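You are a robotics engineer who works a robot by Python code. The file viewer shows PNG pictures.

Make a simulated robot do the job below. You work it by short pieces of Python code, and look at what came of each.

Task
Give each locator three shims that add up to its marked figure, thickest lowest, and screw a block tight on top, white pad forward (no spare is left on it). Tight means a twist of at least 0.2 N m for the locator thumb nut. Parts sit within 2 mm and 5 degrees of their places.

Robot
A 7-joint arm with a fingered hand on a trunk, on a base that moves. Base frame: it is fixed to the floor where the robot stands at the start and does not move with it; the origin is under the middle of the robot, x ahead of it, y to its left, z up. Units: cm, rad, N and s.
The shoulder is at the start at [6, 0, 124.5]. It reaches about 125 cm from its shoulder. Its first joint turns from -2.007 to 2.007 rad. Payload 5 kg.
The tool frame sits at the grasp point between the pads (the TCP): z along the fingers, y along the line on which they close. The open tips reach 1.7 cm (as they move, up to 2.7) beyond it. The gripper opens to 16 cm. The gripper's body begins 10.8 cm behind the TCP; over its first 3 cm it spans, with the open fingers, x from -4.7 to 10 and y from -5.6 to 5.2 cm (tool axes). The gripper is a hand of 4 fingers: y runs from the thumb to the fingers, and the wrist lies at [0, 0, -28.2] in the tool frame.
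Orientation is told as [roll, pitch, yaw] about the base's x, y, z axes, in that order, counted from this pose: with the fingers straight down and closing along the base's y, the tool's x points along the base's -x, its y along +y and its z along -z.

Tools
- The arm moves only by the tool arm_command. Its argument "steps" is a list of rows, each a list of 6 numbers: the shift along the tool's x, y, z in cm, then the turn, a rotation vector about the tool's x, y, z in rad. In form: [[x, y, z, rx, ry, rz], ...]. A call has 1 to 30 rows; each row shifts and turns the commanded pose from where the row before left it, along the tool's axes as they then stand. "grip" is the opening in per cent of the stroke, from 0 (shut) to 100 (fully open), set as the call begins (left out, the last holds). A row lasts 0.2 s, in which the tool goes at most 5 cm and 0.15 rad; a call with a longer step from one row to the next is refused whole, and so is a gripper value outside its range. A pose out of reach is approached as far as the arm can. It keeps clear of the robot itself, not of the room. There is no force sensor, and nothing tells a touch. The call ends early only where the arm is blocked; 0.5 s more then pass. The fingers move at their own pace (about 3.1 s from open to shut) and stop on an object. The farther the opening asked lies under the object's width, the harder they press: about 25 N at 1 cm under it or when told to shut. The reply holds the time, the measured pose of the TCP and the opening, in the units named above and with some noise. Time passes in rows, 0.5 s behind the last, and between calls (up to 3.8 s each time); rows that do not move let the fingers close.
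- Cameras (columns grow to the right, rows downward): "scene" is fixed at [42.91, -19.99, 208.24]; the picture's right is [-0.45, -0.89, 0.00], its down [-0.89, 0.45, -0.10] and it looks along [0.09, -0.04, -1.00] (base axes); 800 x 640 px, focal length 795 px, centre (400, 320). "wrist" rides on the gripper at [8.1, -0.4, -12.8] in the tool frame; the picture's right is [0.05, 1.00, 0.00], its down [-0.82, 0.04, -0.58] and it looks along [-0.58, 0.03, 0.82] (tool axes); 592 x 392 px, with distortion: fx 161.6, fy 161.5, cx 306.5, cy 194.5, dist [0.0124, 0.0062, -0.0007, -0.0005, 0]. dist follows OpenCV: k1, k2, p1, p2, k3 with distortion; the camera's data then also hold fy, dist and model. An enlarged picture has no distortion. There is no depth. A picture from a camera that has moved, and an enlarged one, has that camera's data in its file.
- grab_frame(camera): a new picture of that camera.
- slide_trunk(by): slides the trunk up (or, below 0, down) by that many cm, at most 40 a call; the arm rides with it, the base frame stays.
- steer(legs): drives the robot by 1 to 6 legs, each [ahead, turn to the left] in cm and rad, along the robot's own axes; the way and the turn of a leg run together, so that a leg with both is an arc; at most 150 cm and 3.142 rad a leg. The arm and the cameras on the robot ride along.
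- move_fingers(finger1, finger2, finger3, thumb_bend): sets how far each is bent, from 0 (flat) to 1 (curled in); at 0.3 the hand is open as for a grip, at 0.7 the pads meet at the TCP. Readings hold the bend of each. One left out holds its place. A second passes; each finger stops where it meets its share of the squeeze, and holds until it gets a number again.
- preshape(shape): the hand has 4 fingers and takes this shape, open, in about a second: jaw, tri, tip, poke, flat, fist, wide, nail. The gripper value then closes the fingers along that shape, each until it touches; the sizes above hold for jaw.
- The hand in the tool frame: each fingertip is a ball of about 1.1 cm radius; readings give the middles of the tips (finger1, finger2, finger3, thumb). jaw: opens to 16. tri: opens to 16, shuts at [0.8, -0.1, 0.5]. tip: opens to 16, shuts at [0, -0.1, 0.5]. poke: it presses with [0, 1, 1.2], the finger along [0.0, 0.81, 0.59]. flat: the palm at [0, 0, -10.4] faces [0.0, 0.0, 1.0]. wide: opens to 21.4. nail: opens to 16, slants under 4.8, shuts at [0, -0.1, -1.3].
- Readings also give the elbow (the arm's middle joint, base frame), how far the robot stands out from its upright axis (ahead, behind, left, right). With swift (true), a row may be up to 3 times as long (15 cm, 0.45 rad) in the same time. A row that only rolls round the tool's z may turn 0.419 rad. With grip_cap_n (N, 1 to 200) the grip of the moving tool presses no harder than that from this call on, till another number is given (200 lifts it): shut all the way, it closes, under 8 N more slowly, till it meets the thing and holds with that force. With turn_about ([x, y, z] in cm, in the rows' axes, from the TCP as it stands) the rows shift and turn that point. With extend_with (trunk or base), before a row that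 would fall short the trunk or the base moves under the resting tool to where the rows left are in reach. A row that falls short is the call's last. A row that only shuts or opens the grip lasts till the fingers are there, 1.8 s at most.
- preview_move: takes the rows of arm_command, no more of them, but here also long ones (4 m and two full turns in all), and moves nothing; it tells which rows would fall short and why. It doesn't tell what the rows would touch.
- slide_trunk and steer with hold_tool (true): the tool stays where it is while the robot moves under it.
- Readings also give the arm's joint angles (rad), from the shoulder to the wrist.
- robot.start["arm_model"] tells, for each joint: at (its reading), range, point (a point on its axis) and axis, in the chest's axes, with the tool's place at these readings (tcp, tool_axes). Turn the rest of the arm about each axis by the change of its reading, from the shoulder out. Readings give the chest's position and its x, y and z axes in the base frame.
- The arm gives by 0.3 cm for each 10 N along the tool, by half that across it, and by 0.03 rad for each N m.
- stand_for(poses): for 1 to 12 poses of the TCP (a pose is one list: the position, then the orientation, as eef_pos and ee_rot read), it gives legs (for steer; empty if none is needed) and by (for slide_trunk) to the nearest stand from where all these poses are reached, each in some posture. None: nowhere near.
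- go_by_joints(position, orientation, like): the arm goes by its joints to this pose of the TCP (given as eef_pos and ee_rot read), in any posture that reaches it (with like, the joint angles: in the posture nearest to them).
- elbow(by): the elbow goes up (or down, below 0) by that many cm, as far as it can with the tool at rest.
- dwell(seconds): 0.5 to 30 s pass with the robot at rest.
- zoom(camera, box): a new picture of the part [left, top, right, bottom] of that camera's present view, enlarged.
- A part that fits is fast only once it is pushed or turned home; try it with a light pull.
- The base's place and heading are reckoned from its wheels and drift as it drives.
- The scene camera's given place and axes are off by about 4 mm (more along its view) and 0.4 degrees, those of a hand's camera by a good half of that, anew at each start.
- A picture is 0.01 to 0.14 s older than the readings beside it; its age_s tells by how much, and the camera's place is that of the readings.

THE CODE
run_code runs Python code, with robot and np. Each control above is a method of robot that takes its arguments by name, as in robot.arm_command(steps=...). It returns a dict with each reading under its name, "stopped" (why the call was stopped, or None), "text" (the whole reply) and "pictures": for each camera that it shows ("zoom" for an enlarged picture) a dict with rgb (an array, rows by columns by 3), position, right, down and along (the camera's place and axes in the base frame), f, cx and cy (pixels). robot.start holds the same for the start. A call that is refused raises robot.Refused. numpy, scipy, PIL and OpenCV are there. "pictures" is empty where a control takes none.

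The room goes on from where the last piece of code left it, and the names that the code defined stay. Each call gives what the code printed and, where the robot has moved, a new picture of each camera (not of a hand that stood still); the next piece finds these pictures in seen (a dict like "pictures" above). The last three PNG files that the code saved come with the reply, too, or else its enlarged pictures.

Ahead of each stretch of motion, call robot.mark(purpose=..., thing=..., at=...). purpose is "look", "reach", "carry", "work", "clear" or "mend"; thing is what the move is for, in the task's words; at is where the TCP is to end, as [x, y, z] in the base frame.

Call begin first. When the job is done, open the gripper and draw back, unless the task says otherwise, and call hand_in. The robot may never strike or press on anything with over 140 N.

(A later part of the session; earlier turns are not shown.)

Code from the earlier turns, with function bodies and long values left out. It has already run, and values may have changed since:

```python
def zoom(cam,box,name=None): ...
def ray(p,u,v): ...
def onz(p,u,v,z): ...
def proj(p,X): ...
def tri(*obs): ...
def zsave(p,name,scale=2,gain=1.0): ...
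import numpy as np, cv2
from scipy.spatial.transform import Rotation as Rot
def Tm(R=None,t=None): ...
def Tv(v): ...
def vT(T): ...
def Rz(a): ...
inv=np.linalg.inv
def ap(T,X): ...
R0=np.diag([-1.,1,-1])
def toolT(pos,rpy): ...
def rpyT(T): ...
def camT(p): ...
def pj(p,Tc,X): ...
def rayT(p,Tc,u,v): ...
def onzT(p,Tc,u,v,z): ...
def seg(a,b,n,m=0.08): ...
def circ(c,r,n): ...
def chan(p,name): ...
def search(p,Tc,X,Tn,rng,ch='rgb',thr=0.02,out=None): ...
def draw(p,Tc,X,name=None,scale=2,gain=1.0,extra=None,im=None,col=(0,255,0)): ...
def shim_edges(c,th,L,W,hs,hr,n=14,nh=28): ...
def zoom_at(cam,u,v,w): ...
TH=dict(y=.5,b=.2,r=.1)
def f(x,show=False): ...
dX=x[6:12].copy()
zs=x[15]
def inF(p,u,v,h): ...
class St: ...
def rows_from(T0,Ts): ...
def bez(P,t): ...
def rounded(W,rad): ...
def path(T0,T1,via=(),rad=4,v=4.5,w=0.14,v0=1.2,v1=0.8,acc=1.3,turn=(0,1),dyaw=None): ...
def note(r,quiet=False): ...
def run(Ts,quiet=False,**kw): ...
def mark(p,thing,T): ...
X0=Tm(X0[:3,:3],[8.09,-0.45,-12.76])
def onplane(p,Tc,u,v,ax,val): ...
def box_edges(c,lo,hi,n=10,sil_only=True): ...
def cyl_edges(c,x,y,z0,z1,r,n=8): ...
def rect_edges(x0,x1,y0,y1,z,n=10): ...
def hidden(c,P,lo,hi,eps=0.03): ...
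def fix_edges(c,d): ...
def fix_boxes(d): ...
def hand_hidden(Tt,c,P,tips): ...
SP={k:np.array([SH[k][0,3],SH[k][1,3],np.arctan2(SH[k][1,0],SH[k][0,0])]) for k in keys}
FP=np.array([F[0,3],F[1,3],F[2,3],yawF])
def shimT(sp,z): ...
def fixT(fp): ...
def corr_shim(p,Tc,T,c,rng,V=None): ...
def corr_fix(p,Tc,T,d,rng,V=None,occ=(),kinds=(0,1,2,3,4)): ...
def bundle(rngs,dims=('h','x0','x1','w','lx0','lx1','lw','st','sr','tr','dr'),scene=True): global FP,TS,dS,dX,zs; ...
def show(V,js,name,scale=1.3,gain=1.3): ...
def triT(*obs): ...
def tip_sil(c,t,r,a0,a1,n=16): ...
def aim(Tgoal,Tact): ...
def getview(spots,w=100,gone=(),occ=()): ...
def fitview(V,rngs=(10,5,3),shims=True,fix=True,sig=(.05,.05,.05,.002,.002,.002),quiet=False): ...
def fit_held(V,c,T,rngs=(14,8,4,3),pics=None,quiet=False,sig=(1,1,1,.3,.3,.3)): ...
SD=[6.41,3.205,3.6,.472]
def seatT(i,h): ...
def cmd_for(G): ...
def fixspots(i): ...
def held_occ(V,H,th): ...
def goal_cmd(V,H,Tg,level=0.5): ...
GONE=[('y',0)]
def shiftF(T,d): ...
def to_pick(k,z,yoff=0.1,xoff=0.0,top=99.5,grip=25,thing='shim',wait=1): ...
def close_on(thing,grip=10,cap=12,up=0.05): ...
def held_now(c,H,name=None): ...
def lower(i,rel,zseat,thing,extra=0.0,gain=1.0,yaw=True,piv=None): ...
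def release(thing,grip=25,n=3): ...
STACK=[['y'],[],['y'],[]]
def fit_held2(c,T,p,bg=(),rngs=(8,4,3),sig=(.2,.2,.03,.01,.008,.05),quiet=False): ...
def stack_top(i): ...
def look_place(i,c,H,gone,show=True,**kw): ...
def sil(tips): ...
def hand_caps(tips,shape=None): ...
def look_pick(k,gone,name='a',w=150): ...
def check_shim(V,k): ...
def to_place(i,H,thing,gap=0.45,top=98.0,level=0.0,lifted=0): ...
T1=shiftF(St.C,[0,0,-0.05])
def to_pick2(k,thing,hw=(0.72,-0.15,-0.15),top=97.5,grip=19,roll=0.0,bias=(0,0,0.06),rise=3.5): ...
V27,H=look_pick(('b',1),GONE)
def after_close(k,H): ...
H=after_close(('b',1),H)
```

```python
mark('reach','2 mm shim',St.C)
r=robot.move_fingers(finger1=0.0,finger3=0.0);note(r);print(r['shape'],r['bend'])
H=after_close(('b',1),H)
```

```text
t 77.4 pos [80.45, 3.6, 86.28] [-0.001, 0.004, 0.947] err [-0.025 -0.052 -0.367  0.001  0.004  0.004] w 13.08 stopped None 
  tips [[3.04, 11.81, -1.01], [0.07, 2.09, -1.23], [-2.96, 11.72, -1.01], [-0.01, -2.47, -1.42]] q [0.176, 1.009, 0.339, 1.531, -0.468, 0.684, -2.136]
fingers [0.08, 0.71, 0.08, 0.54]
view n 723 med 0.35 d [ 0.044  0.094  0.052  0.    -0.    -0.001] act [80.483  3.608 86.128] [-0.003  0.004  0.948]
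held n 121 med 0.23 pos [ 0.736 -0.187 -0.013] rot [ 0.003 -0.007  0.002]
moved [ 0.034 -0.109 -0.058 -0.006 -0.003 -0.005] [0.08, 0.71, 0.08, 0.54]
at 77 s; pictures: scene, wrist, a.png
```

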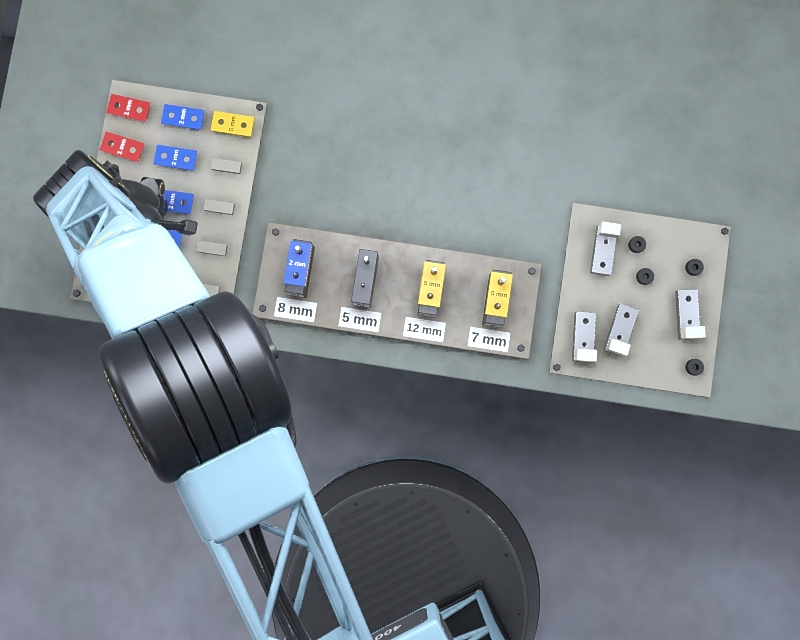

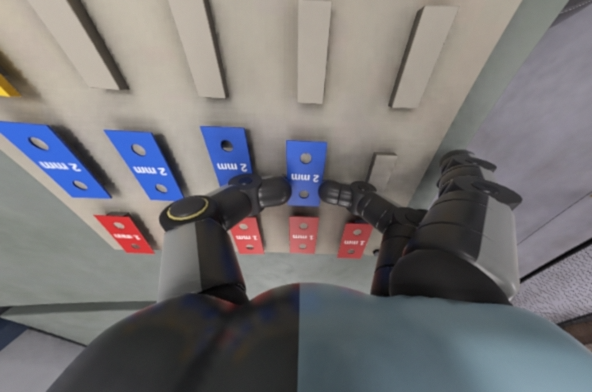

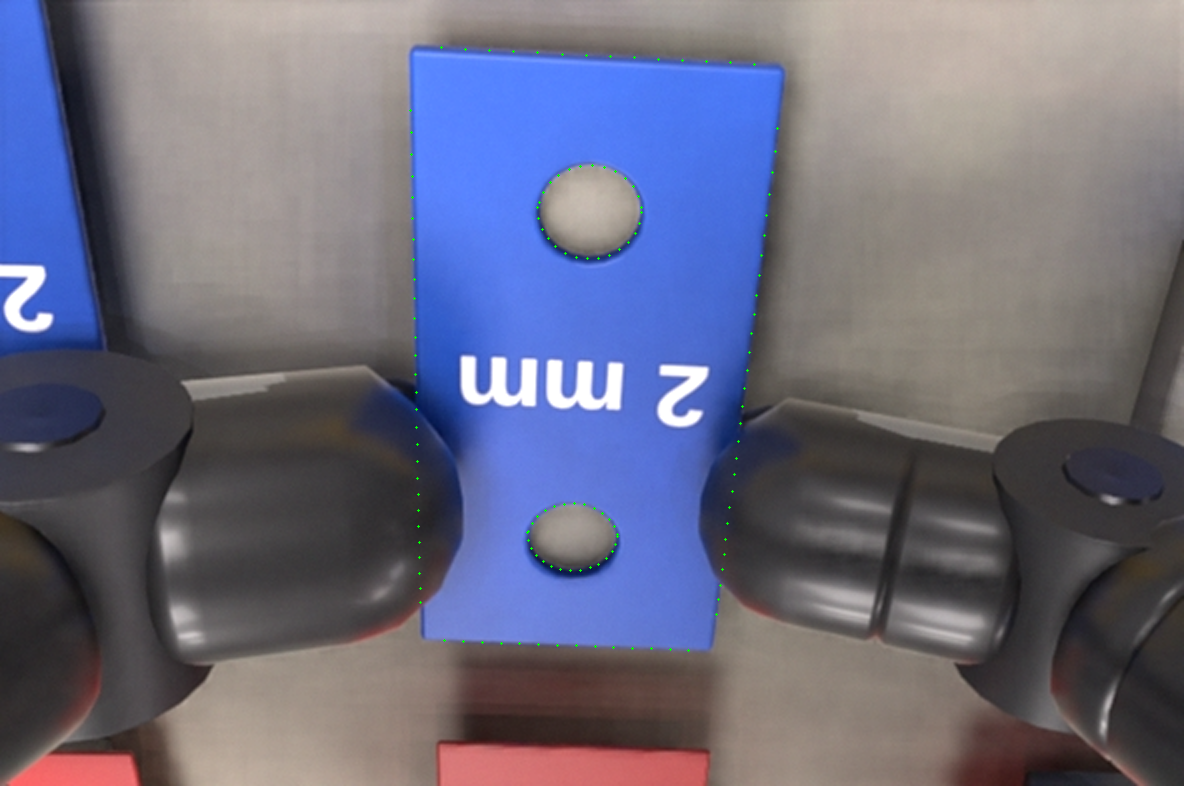

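```python
GONE.append(('b',1))
def lift_check(c,H,thing,name='b'):
    Ts=[Tm(t=[0,0,z])@St.C for z in (.5,1.2,2.0)]
    mark('carry',thing,Ts[-1]);run(Ts);print(St.r['bend'])
    p=zoom_at('wrist',306,178,130);H2=fit_held2(c,H,p,rngs=(20,14,8,4,3),sig=(.3,.3,.2,.2,.2,.1))
    draw(p,X0@Tv(dX),ap(H2,shim_edges(ap(inv(H2),X0[:3,3]),TH[c],*SD)[0]),name,2,1.5)
    d=vT(inv(H)@H2);ok=np.abs(d[:3]).max()<0.2 and np.abs(d[3:]).max()<0.06
    print('slip',d,ok);return H2,ok
H,ok=lift_check('b',H,'2 mm shim')
if ok:
    to_place(1,H,'2 mm shim',gap=0.4,lifted=2);print(St.r['bend'])
    V28,H,rel=look_place(1,'b',H,GONE,sig=(.2,.2,.06,.03,.03,.05))
```

```text
t 78.5 pos [80.52, 3.52, 87.9] [-0.003, 0.004, 0.947] err [-0.001 -0.155  0.013  0.003  0.004  0.004] w 13.12 stopped None 
  tips [[3.04, 11.81, -1.01], [0.07, 2.09, -1.23], [-3.04, 11.92, -0.97], [-0.01, -2.47, -1.42]] q [0.183, 0.984, 0.347, 1.536, -0.463, 0.703, -2.142]
[0.08, 0.71, 0.07, 0.54]
held n 119 med 0.24 pos [ 0.732 -0.189  0.013] rot [ 0.009 -0.011  0.002]
slip [ 0.004 -0.001 -0.027 -0.006 -0.004  0.   ] True
rows 17
t 82.4 pos [61.08, -23.4, 95.16] [0.0, 0.0, -0.611] err [-0.146 -0.091 -0.14   0.     0.    -0.006] w 13.12 stopped None 
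  tips [[3.04, 11.81, -1.01], [0.07, 2.09, -1.23], [-3.04, 11.92, -0.97], [-0.01, -2.47, -1.42]] q [0.428, 0.651, 0.031, 1.983, -0.038, 0.508, -1.33]
[0.08, 0.71, 0.07, 0.54]
view n 360 med 0.3 d [ 0.19  -0.09   0.03   0.     0.003  0.001] act [ 61.132 -23.282  95.112] [ 0.001  0.001 -0.612]
held n 119 med 0.34 pos [ 0.738 -0.191  0.017] rot [ 0.012 -0.011  0.003]
in fixture [ 0.115 -0.061  8.72  -0.011 -0.009  0.005] stud hole [ 0.115 -0.052  0.446] seat 5.0
at 82 s; pictures: scene, wrist, b.png, a.png
```

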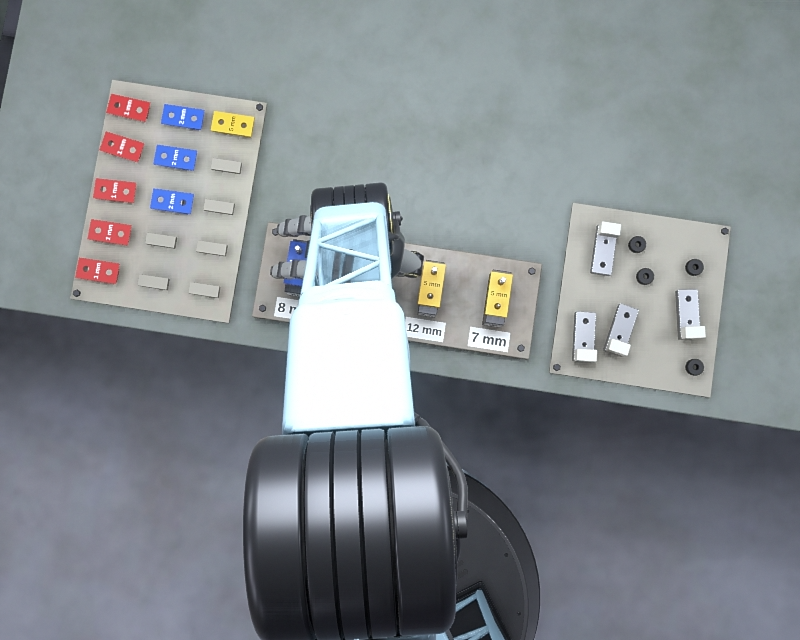

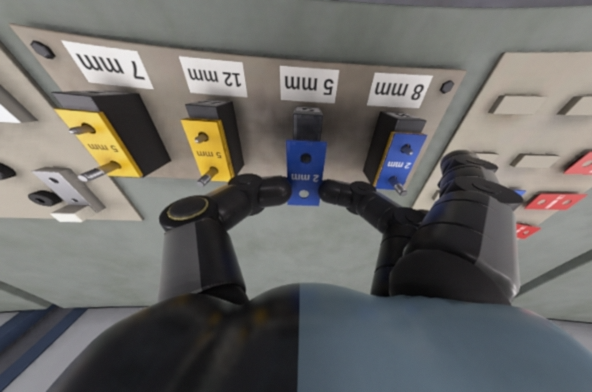

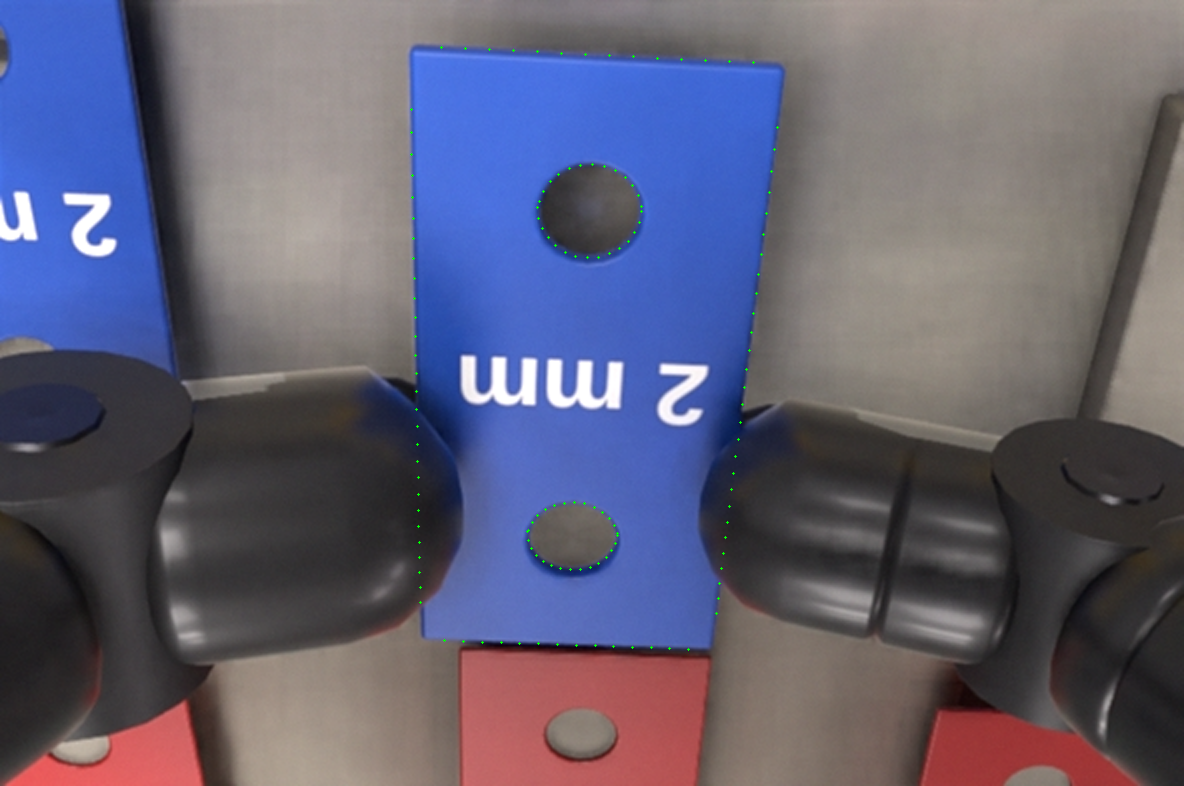

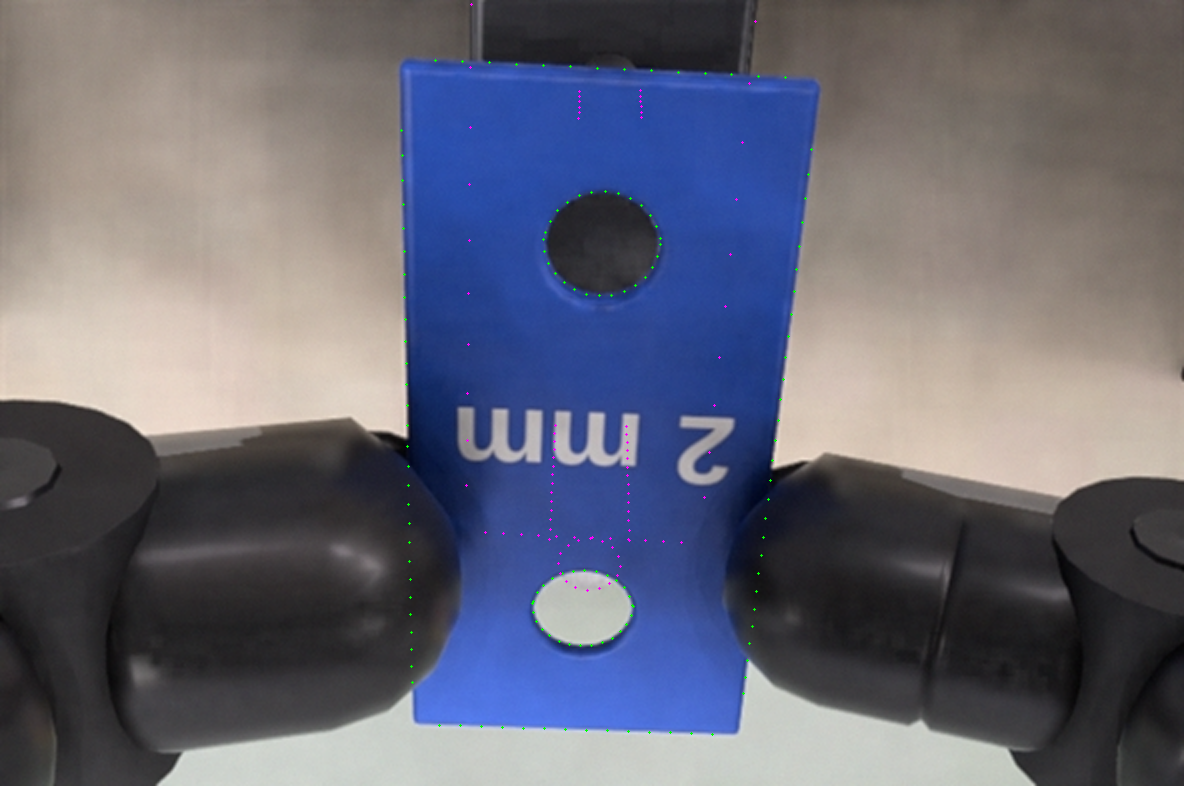

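```python
def lower1(i,rel,zto,thing,drift=(0.0,0.0)):
    e=vT(rel);L=e[2]-zto;C=St.C.copy();sh=ap(rel,[1.8,0,0])-[1.8,0,0]
    if abs(e[5])>0.01:
        c=ap(seatT(i,0)@rel,[1.8,0,0]);C=Tm(t=c)@Tm(Rz(-e[5]))@Tm(t=-c)@C
    d=[.03,.18]+list(np.linspace(.18,L,max(2,int(np.ceil((L-.18)/.45))+1))[1:])
    Ts=[shiftF(C,[-sh[0]-drift[0],-sh[1]-drift[1],-x]) for x in d]
    mark('carry',thing,Ts[-1]);return run(Ts)
def lower2(i,rel,zto,thing):
    e=vT(rel);L=e[2]-zto;sh=ap(rel,[1.8,0,0])-[1.8,0,0]
    Ts=[shiftF(St.C,[-sh[0]*.7,-sh[1]*.7,-L*s]) for s in ((.25,.65,1) if L<1.3 else (.15,.45,.78,1))]
    mark('carry',thing,Ts[-1]);return run(Ts)
lower1(1,rel,6.5,'2 mm shim')
V29,H2,rel=look_place(1,'b',H,GONE,sig=(.2,.2,.1,.05,.05,.05))
```

```text
t 84.3 pos [61.01, -23.37, 93.13] [-0.001, -0.005, -0.62] err [-0.186 -0.159 -0.33   0.001 -0.005  0.003] w 13.42 stopped None 
  tips [[3.04, 12.07, -1.19], [-0.06, 2.06, -1.27], [-2.96, 11.9, -1.11], [0.04, -2.56, -1.51]] q [0.421, 0.682, 0.026, 1.986, -0.04, 0.468, -1.316]
view n 361 med 0.24 d [0.089 0.146 0.072 0.001 0.002 0.   ] act [ 61.07  -23.116  93.107] [-0.    -0.003 -0.621]
held n 107 med 0.35 pos [ 0.734 -0.154 -0.051] rot [ 0.025 -0.046  0.004]
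in fixture [-0.03   0.083  6.78  -0.025 -0.049 -0.006] stud hole [-0.032  0.073 -1.423] seat 5.0
at 84 s; pictures: scene, wrist, a.png
```

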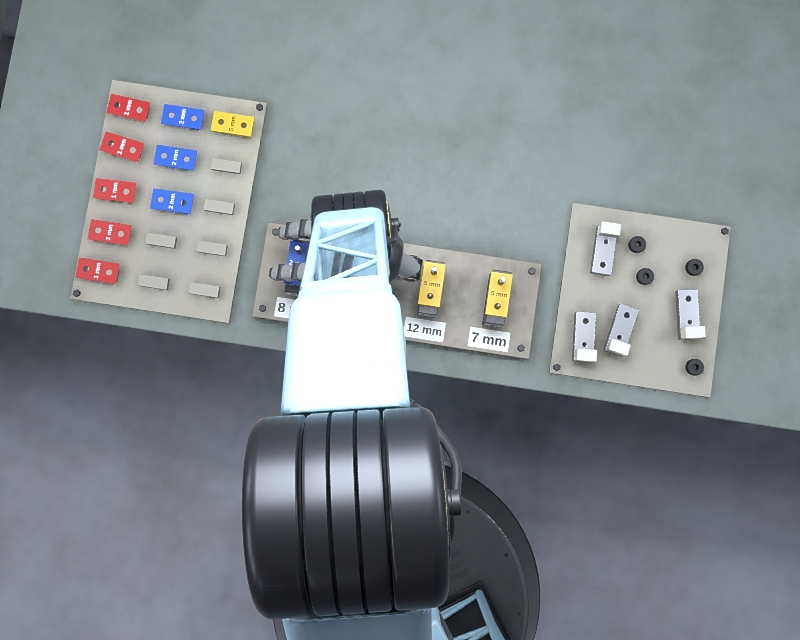

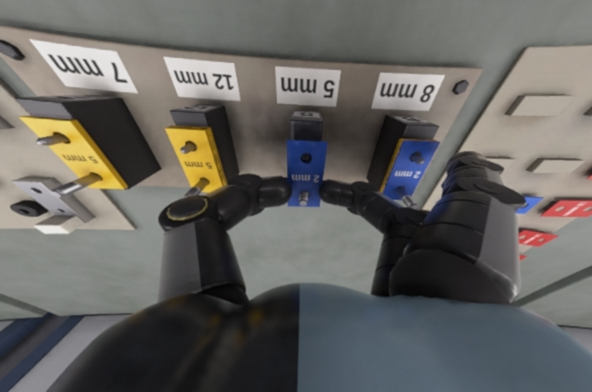

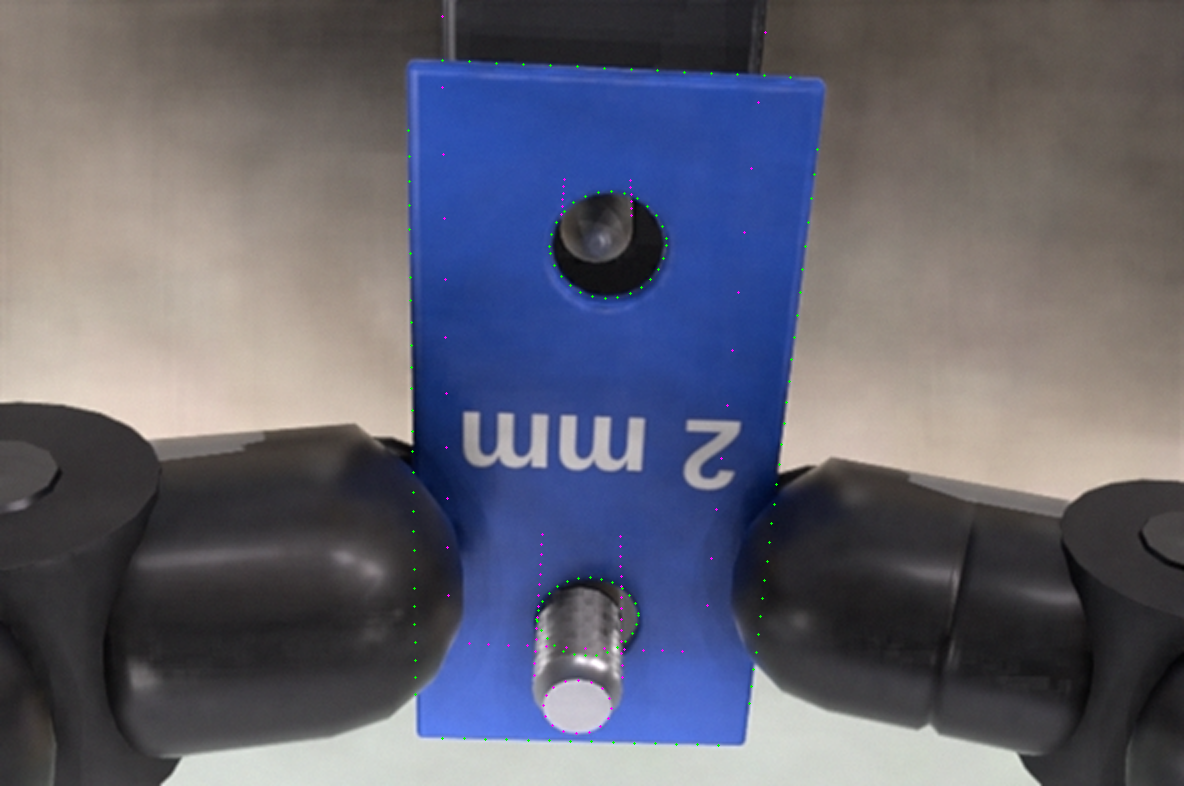

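```python
Ts=[shiftF(St.C,[0.02,-0.09,0.06]),shiftF(St.C,[0.02,-0.09,0.0])]
mark('mend','2 mm shim',Ts[-1]);run(Ts)
V30,H2,rel=look_place(1,'b',H,GONE,sig=(.2,.2,.1,.05,.05,.05))
```

```text
t 85.0 pos [61.01, -23.37, 93.11] [-0.001, -0.004, -0.62] err [-0.166 -0.069 -0.31   0.001 -0.004  0.003] w 13.81 stopped None 
  tips [[2.94, 12.46, -1.57], [-0.06, 2.06, -1.27], [-3.0, 12.06, -1.08], [0.04, -2.56, -1.51]] q [0.421, 0.684, 0.026, 1.986, -0.04, 0.468, -1.316]
view n 356 med 0.26 d [0.094 0.15  0.07  0.001 0.002 0.   ] act [ 61.067 -23.122  93.099] [-0.    -0.002 -0.621]
held n 108 med 0.33 pos [ 0.734 -0.149 -0.06 ] rot [ 0.023 -0.046  0.004]
in fixture [-0.029  0.082  6.782 -0.023 -0.048 -0.005] stud hole [-0.031  0.073 -1.422] seat 5.0
at 85 s; pictures: scene, wrist, a.png
```

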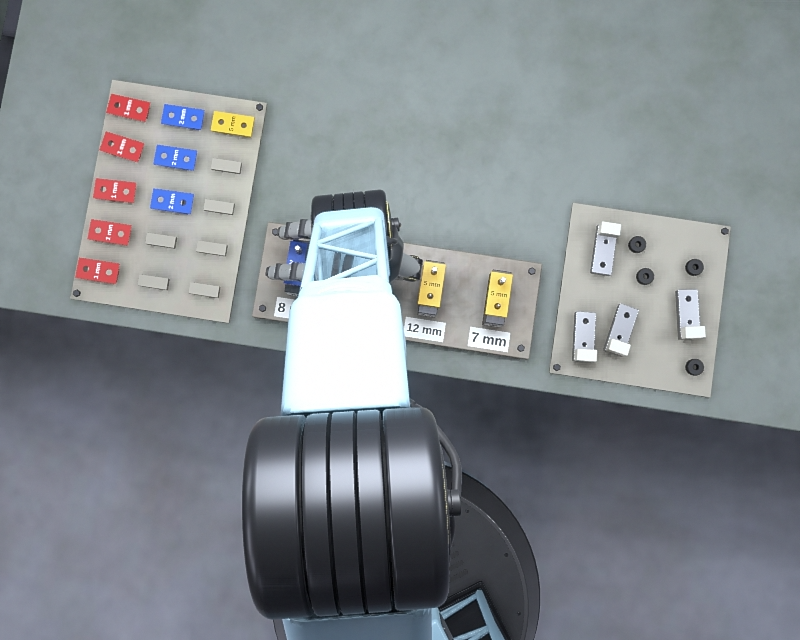

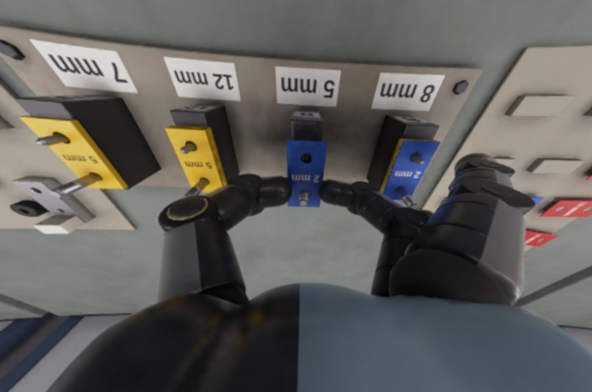

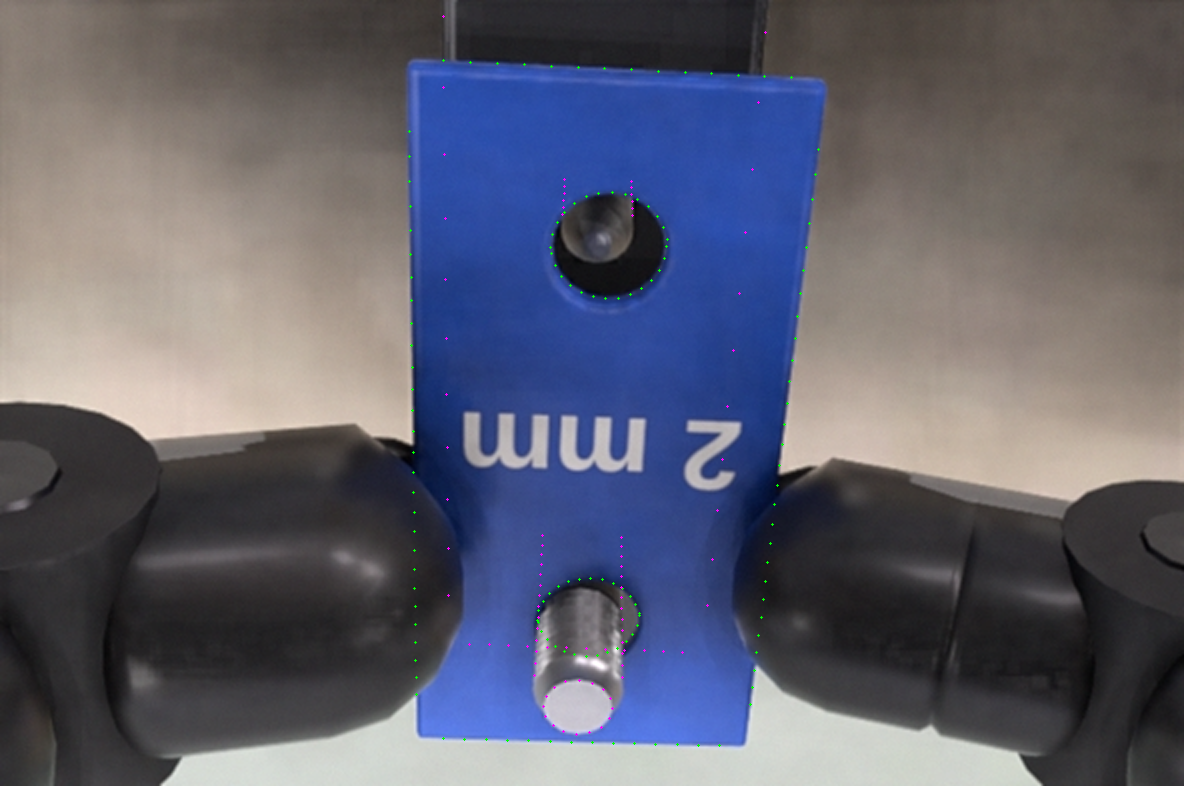

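```python
Ts=[shiftF(St.C,[0,0.02,0.3]),shiftF(St.C,[0,0.02,0.5])]
mark('mend','2 mm shim',Ts[-1]);run(Ts)
V31,H2,rel=look_place(1,'b',H,GONE,sig=(.2,.2,.1,.05,.05,.05))
```

```text
t 85.8 pos [61.06, -23.22, 93.41] [0.0, -0.003, -0.62] err [-0.12   0.062 -0.11   0.    -0.003  0.003] w 13.75 stopped None 
  tips [[2.98, 12.47, -1.51], [-0.03, 2.12, -1.23], [-3.0, 12.06, -1.08], [0.04, -2.56, -1.51]] q [0.422, 0.679, 0.028, 1.984, -0.04, 0.476, -1.318]
view n 362 med 0.24 d [0.021 0.08  0.132 0.001 0.002 0.001] act [ 61.084 -23.118  93.33 ] [ 0.     0.002 -0.62 ]
held n 110 med 0.3 pos [ 0.737 -0.175 -0.011] rot [ 0.005 -0.013  0.003]
in fixture [-0.02   0.068  6.965 -0.005 -0.012 -0.005] stud hole [-0.02   0.06  -1.304] seat 5.0
at 86 s; pictures: scene, wrist, a.png
```

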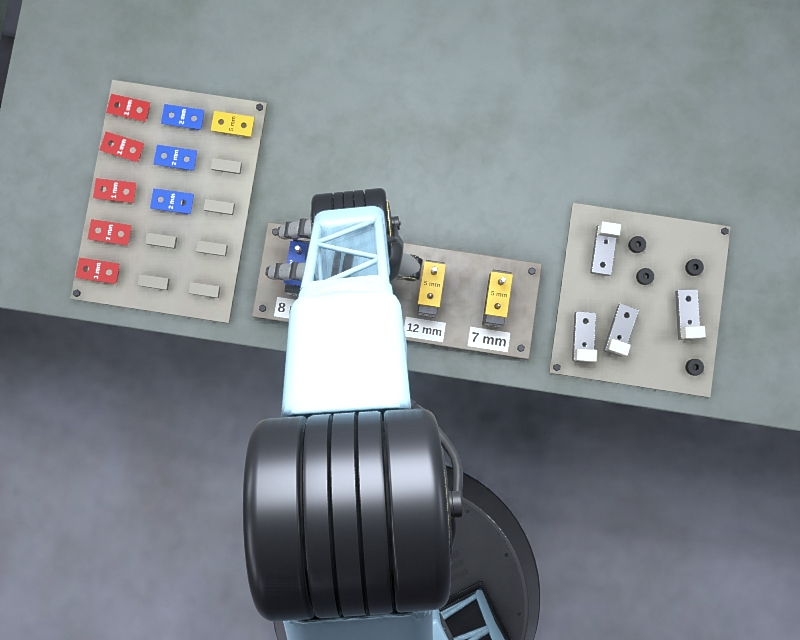

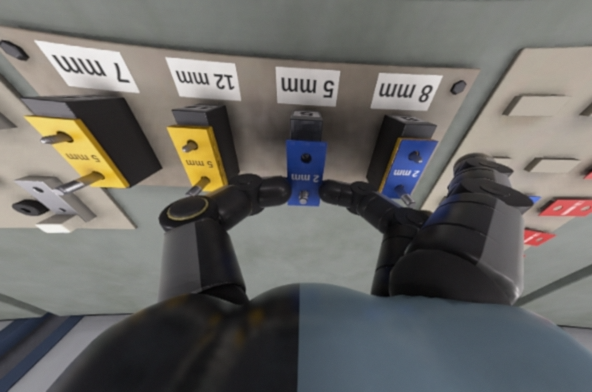

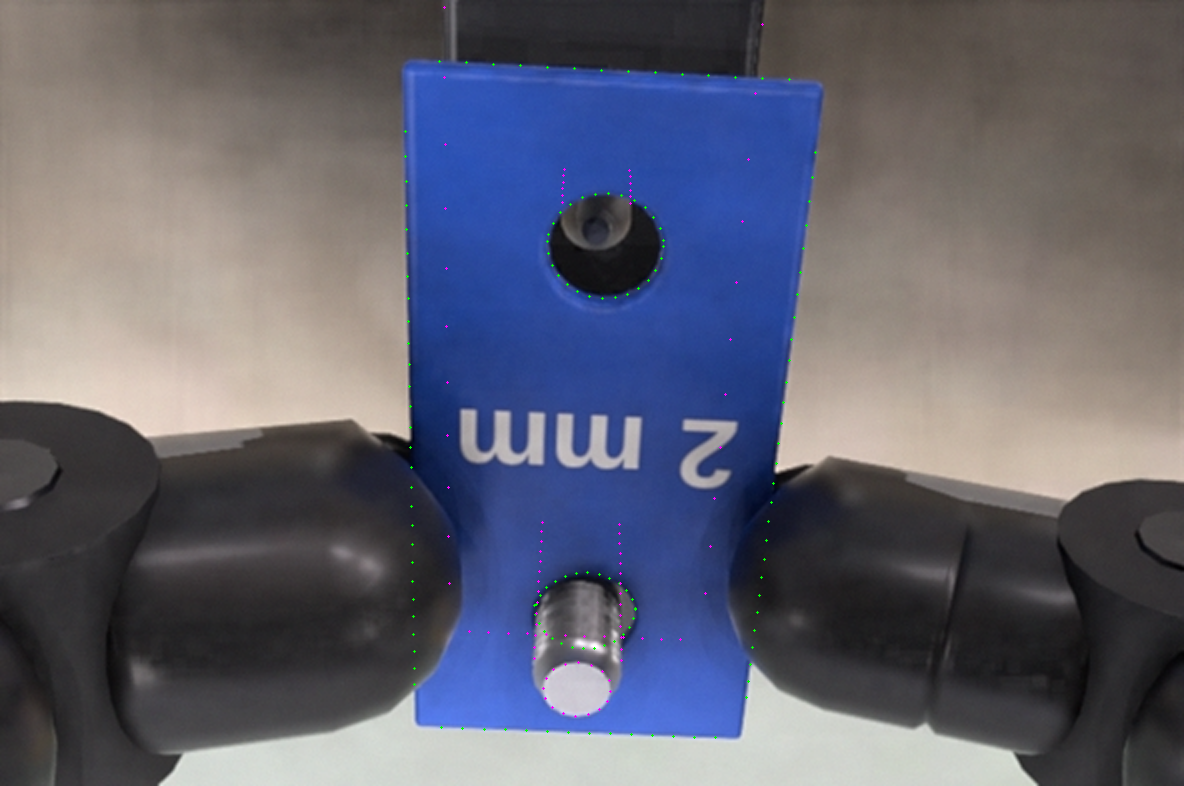

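```python
RF=fixT(FP)[:3,:3]
prev=None
for n in [4,5,6,7,9,10,12,13,15,16,21,22,23,24,25,26,28,29,30,31]:
    V=globals()['V%d'%n];A=V['T']@Tv(V['d']);c=ap(inv(fixT(FP)),V['C'][:3,3]);a=ap(inv(fixT(FP)),A[:3,3])
    rv=Rot.from_matrix(A[:3,:3]@V['C'][:3,:3].T).as_rotvec()@RF
    print(n,'cmd',c,'e',a-c,'rot',(rv*1000).round(1),'e at wrist',(a-c+np.cross(rv,[0,0,28.2]))[:2])
```

```text
4 cmd [0.087 0.039 9.953] e [-0.104  0.016  0.059] rot [-3.7 -0.  -1. ] e at wrist [-0.104  0.121]
5 cmd [-0.028  0.134  8.754] e [-0.018  0.102  0.05 ] rot [ 2.7  2.1 -2.3] e at wrist [0.041 0.024]
6 cmd [-0.075  0.086  6.105] e [-0.025  0.13   0.091] rot [ 2.2  3.2 -3. ] e at wrist [0.066 0.067]
7 cmd [-0.075  0.086  5.985] e [-0.007  0.051  0.063] rot [ 2.4  2.6 -2.6] e at wrist [ 0.067 -0.016]
9 cmd [ -0.01  -19.905  10.059] e [0.022 0.069 0.03 ] rot [-0.3  2.4  0.3] e at wrist [0.09  0.077]
10 cmd [ -0.057 -19.995   5.664] e [ 0.     0.115 -0.052] rot [-1.   2.7  0.6] e at wrist [0.077 0.144]
12 cmd [ -0.026 -19.996   9.987] e [0.006 0.103 0.01 ] rot [-4.5  0.6 -1.1] e at wrist [0.023 0.229]
13 cmd [ -0.055 -20.015   6.146] e [ 0.033  0.086 -0.014] rot [-5.   0.9 -0.7] e at wrist [0.059 0.227]
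15 cmd [ -0.024 -30.073  10.012] e [0.064 0.095 0.063] rot [-1.2 -0.3  1.9] e at wrist [0.057 0.13 ]
16 cmd [ -0.088 -30.019   6.06 ] e [0.071 0.077 0.083] rot [-1.9 -0.1  2.7] e at wrist [0.068 0.131]
21 cmd [0.628 0.087 8.682] e [-0.052  0.103 -0.032] rot [-3.2 -0.4 -0.1] e at wrist [-0.065  0.193]
22 cmd [0.681 0.074 5.447] e [0.072 0.077 1.083] rot [-4.3 -9.6 -1.4] e at wrist [-0.197  0.199]
23 cmd [0.681 0.074 7.147] e [-0.012  0.084 -0.013] rot [-4.3 -1.3 -0.1] e at wrist [-0.047  0.206]
24 cmd [0.652 0.115 6.547] e [0.042 0.021 0.058] rot [-4.9 -0.5  0.1] e at wrist [0.027 0.159]
25 cmd [0.602 0.165 5.352] e [0.03  0.042 0.008] rot [-4.6 -0.9 -0.5] e at wrist [0.005 0.172]
26 cmd [0.602 0.165 5.302] e [0.027 0.056 0.063] rot [-4.3 -0.9 -0.4] e at wrist [0.002 0.179]
28 cmd [ 0.731 -9.9    8.644] e [0.121 0.036 0.092] rot [1.  1.3 5. ] e at wrist [0.158 0.007]
29 cmd [ 0.616 -9.848  6.424] e [0.088 0.082 0.307] rot [-0.2 -2.5 -4.5] e at wrist [0.019 0.087]
30 cmd [ 0.636 -9.938  6.424] e [0.069 0.167 0.299] rot [-0.3 -1.7 -4.1] e at wrist [0.021 0.175]
31 cmd [ 0.636 -9.918  6.924] e [0.081 0.159 0.03 ] rot [ 0.1  1.5 -3.6] e at wrist [0.124 0.156]
at 86 s; pictures: none, as the robot has not moved
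```

```python
def off(rel): return (ap(rel,[1.8,0,0])-[1.8,0,0])
T1=shiftF(St.C,[0.005,-0.055,-0.02]);mark('carry','2 mm shim',T1);run([T1])
V32,H2,rel=look_place(1,'b',H,GONE,sig=(.2,.2,.1,.05,.05,.05))
if np.linalg.norm(off(rel)[:2])<0.05:
    L=vT(rel)[2]-5.48
    Ts=[shiftF(St.C,[0,0,-L*s]) for s in (.15,.4,.75,1)];mark('carry','2 mm shim',Ts[-1]);run(Ts)
    V33,H2,rel=look_place(1,'b',H,GONE,sig=(.2,.2,.1,.05,.05,.05))
```

```text
t 86.2 pos [61.0, -23.46, 93.42] [0.0, -0.003, -0.62] err [-0.205 -0.113 -0.14   0.    -0.003  0.003] w 13.73 stopped None 
  tips [[2.98, 12.47, -1.51], [-0.03, 2.12, -1.23], [-3.0, 12.06, -1.08], [0.04, -2.56, -1.51]] q [0.426, 0.679, 0.03, 1.986, -0.04, 0.475, -1.319]
view n 361 med 0.23 d [0.161 0.036 0.117 0.    0.002 0.   ] act [ 61.018 -23.179  93.318] [ 0.     0.002 -0.62 ]
held n 108 med 0.3 pos [ 0.737 -0.169 -0.012] rot [ 0.007 -0.013  0.003]
in fixture [-0.039 -0.014  6.956 -0.006 -0.011 -0.004] stud hole [-0.039 -0.022 -1.315] seat 5.0
t 87.4 pos [61.01, -23.35, 92.05] [0.0, -0.001, -0.62] err [-0.15  -0.018 -0.246  0.    -0.001  0.003] w 13.74 stopped None 
  tips [[2.98, 12.47, -1.51], [-0.03, 2.12, -1.23], [-3.0, 12.06, -1.08], [-0.02, -2.44, -1.32]] q [0.426, 0.705, 0.028, 1.983, -0.042, 0.454, -1.316]
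view n 309 med 0.23 d [0.031 0.021 0.098 0.001 0.002 0.001] act [ 60.996 -23.221  91.846] [-0.     0.002 -0.621]
held n 95 med 0.29 pos [ 0.729 -0.144 -0.023] rot [ 0.001 -0.006 -0.   ]
in fixture [-0.025 -0.037  5.494 -0.001 -0.004 -0.001] stud hole [-0.025 -0.039 -2.789] seat 5.0
at 87 s; pictures: scene, wrist, a.png
```

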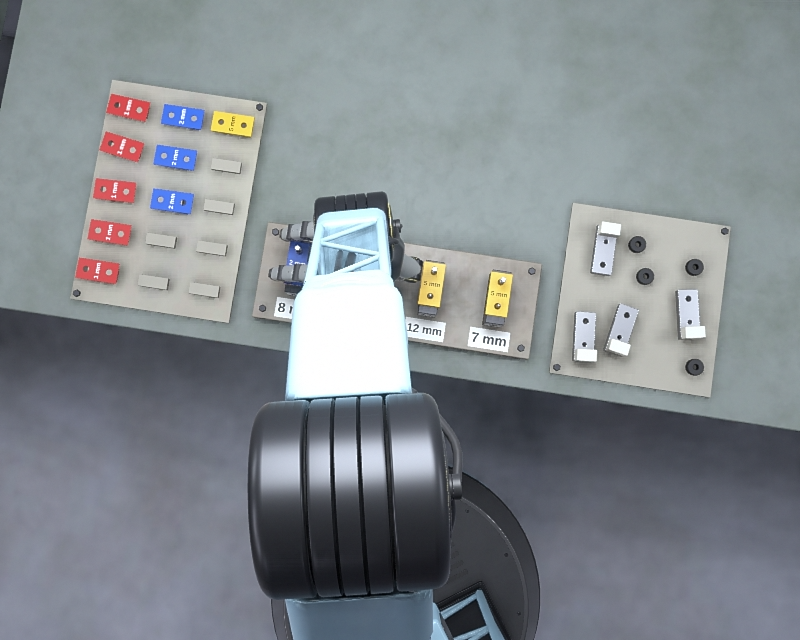

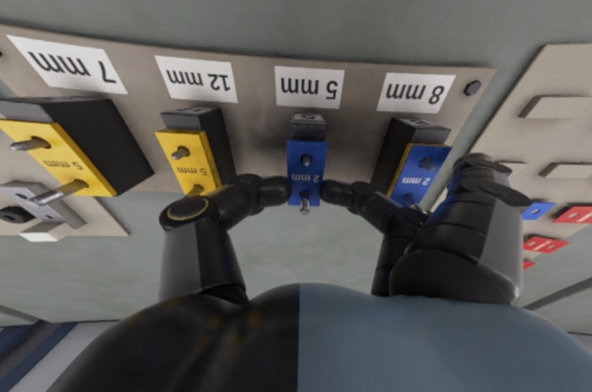

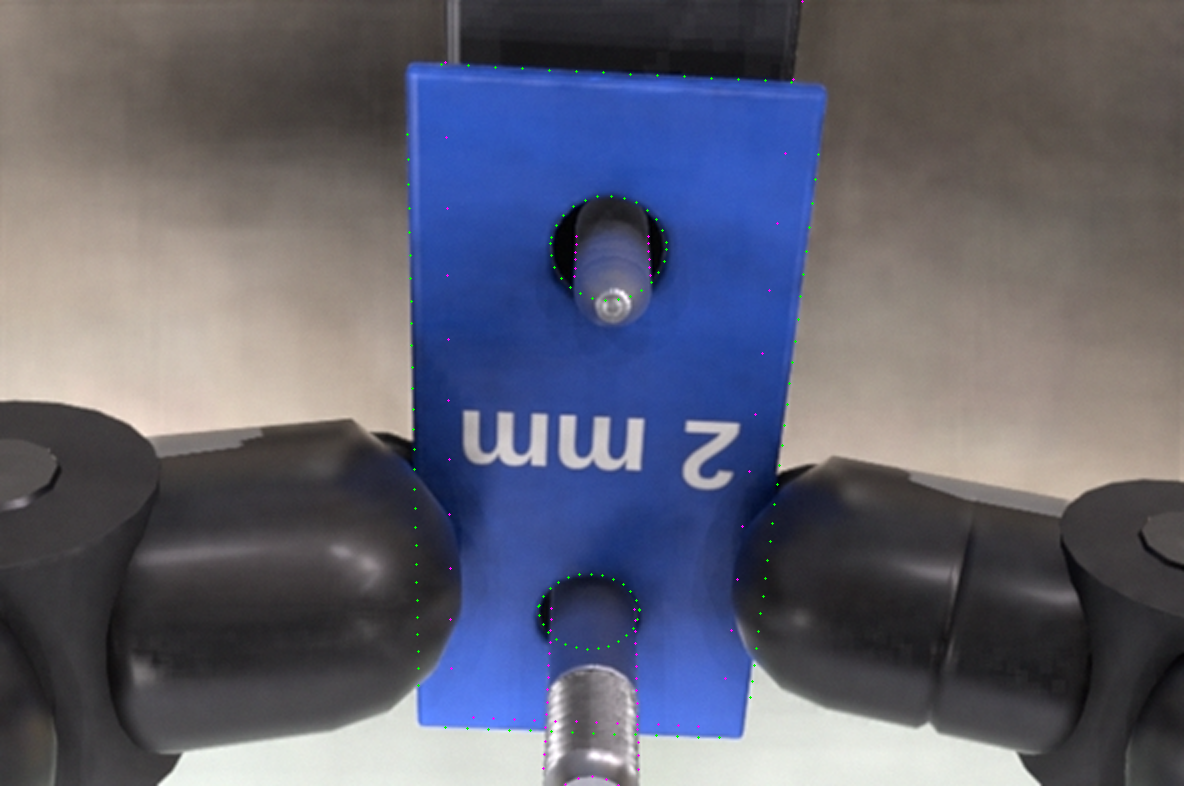

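```python
T1=shiftF(St.C,[0.02,0.02,-0.32]);mark('carry','2 mm shim',T1);run([T1])
mark('clear','2 mm shim',Tm(t=[0,0,6])@T1)
r=robot.move_fingers(finger2=0.57,thumb_bend=0.5);note(r);print(r['shape'],r['bend'])
V34,H2,rel=look_place(1,'b',H@Tm(t=[0,0,-.15]),GONE,sig=(.2,.2,.1,.05,.05,.05))
```

```text
t 88.0 pos [61.06, -23.43, 91.61] [0.0, -0.001, -0.62] err [-0.217 -0.074 -0.126  0.    -0.001  0.003] w 13.72 stopped None 
  tips [[2.98, 12.47, -1.51], [-0.03, 2.12, -1.23], [-3.0, 12.06, -1.08], [-0.02, -2.44, -1.32]] q [0.426, 0.712, 0.03, 1.983, -0.042, 0.447, -1.316]
t 89.3 pos [61.06, -23.42, 91.58] [0.0, -0.001, -0.62] err [-0.211 -0.066 -0.096  0.    -0.001  0.003] w 14.81 stopped None 
  tips [[3.0, 12.49, -1.37], [0.0, 2.27, -0.73], [-2.98, 12.49, -1.5], [0.08, -3.69, -0.87]] q [0.426, 0.712, 0.03, 1.983, -0.042, 0.447, -1.316]
fingers [0.03, 0.68, 0.01, 0.48]
view n 309 med 0.24 d [ 0.175 -0.017  0.149  0.001  0.003  0.002] act [ 61.011 -23.208  91.463] [-0.     0.001 -0.621]
held n 114 med 0.24 pos [ 0.719 -0.183  0.088] rot [ 0.002 -0.005 -0.002]
in fixture [-0.009 -0.055  5.    -0.002 -0.004  0.001] stud hole [-0.009 -0.054 -3.282] seat 5.0
at 89 s; pictures: scene, wrist, a.png
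```

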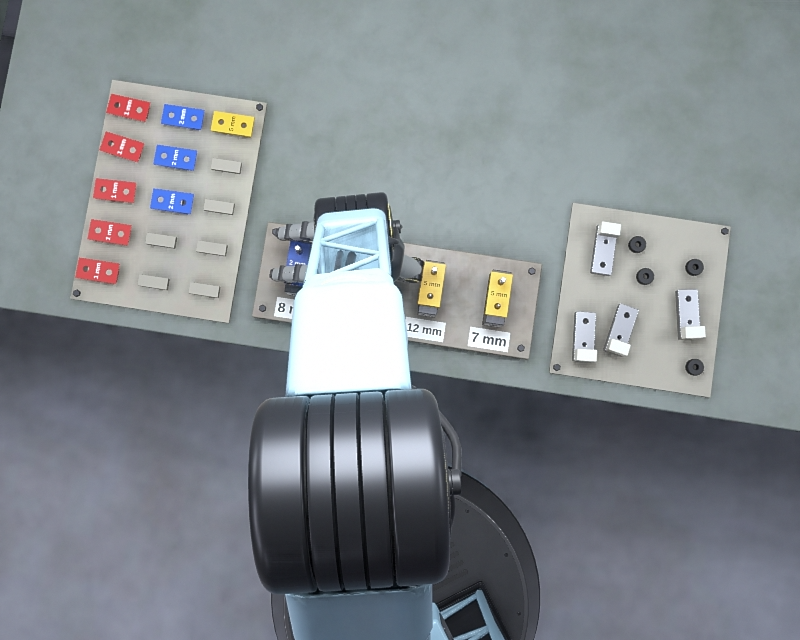

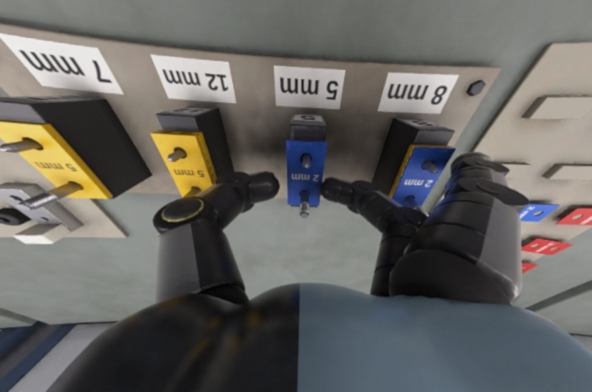

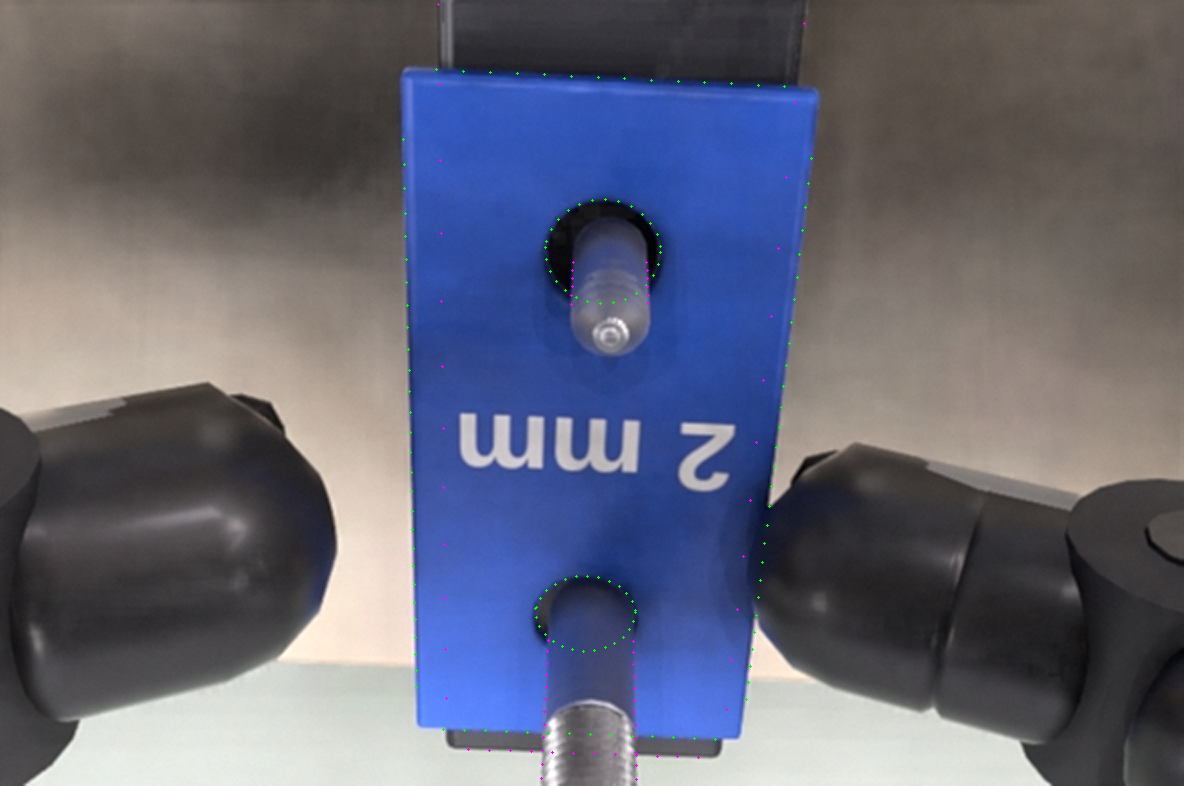

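```python
STACK[1].append('b')
T1=St.C.copy();T1[2,3]=98
mark('clear','2 mm shim',T1);run(path(St.C,T1,v0=.5,v1=1.2,acc=.7));print(St.r['shape'],St.r['bend'])
k=('b',2);Hw=Tm(R0,(0.72,-0.15,4.5));T1=shimT(SP[k],zs)@inv(Hw);b=T1[:3,3]
mark('reach','2 mm shim',T1)
Ts=path(St.C,T1,via=[[b[0],b[1],98]],rad=7,v0=1.2,v1=.7,acc=1.0,turn=(0,.9));print(len(Ts))
run(Ts,grip=19.5);print(St.r['shape'],St.r['bend'])
```

```text
t 90.9 pos [61.06, -23.38, 98.19] [0.0, -0.001, -0.62] err [-0.188 -0.033 -0.19   0.    -0.001  0.003] w 14.81 stopped None 
  tips [[3.0, 12.49, -1.37], [0.0, 2.38, -0.42], [-2.98, 12.49, -1.5], [0.08, -3.69, -0.87]] q [0.419, 0.6, 0.021, 1.986, -0.021, 0.555, -1.335]
fingers [0.03, 0.66, 0.01, 0.48]
15
t 94.4 pos [85.06, -0.83, 90.82] [-0.001, 0.004, 0.966] err [ 0.188 -0.108 -0.117  0.001  0.004  0.001] w 3.15 stopped None 
  tips [[2.98, 12.48, -1.45], [0.02, 2.66, -1.13], [-2.95, 12.31, -1.29], [0.01, -2.92, -1.34]] q [0.236, 1.012, 0.37, 1.391, -0.435, 0.822, -2.264]
nail [0.02, 0.67, 0.02, 0.52]
at 94 s; pictures: scene, wrist
```

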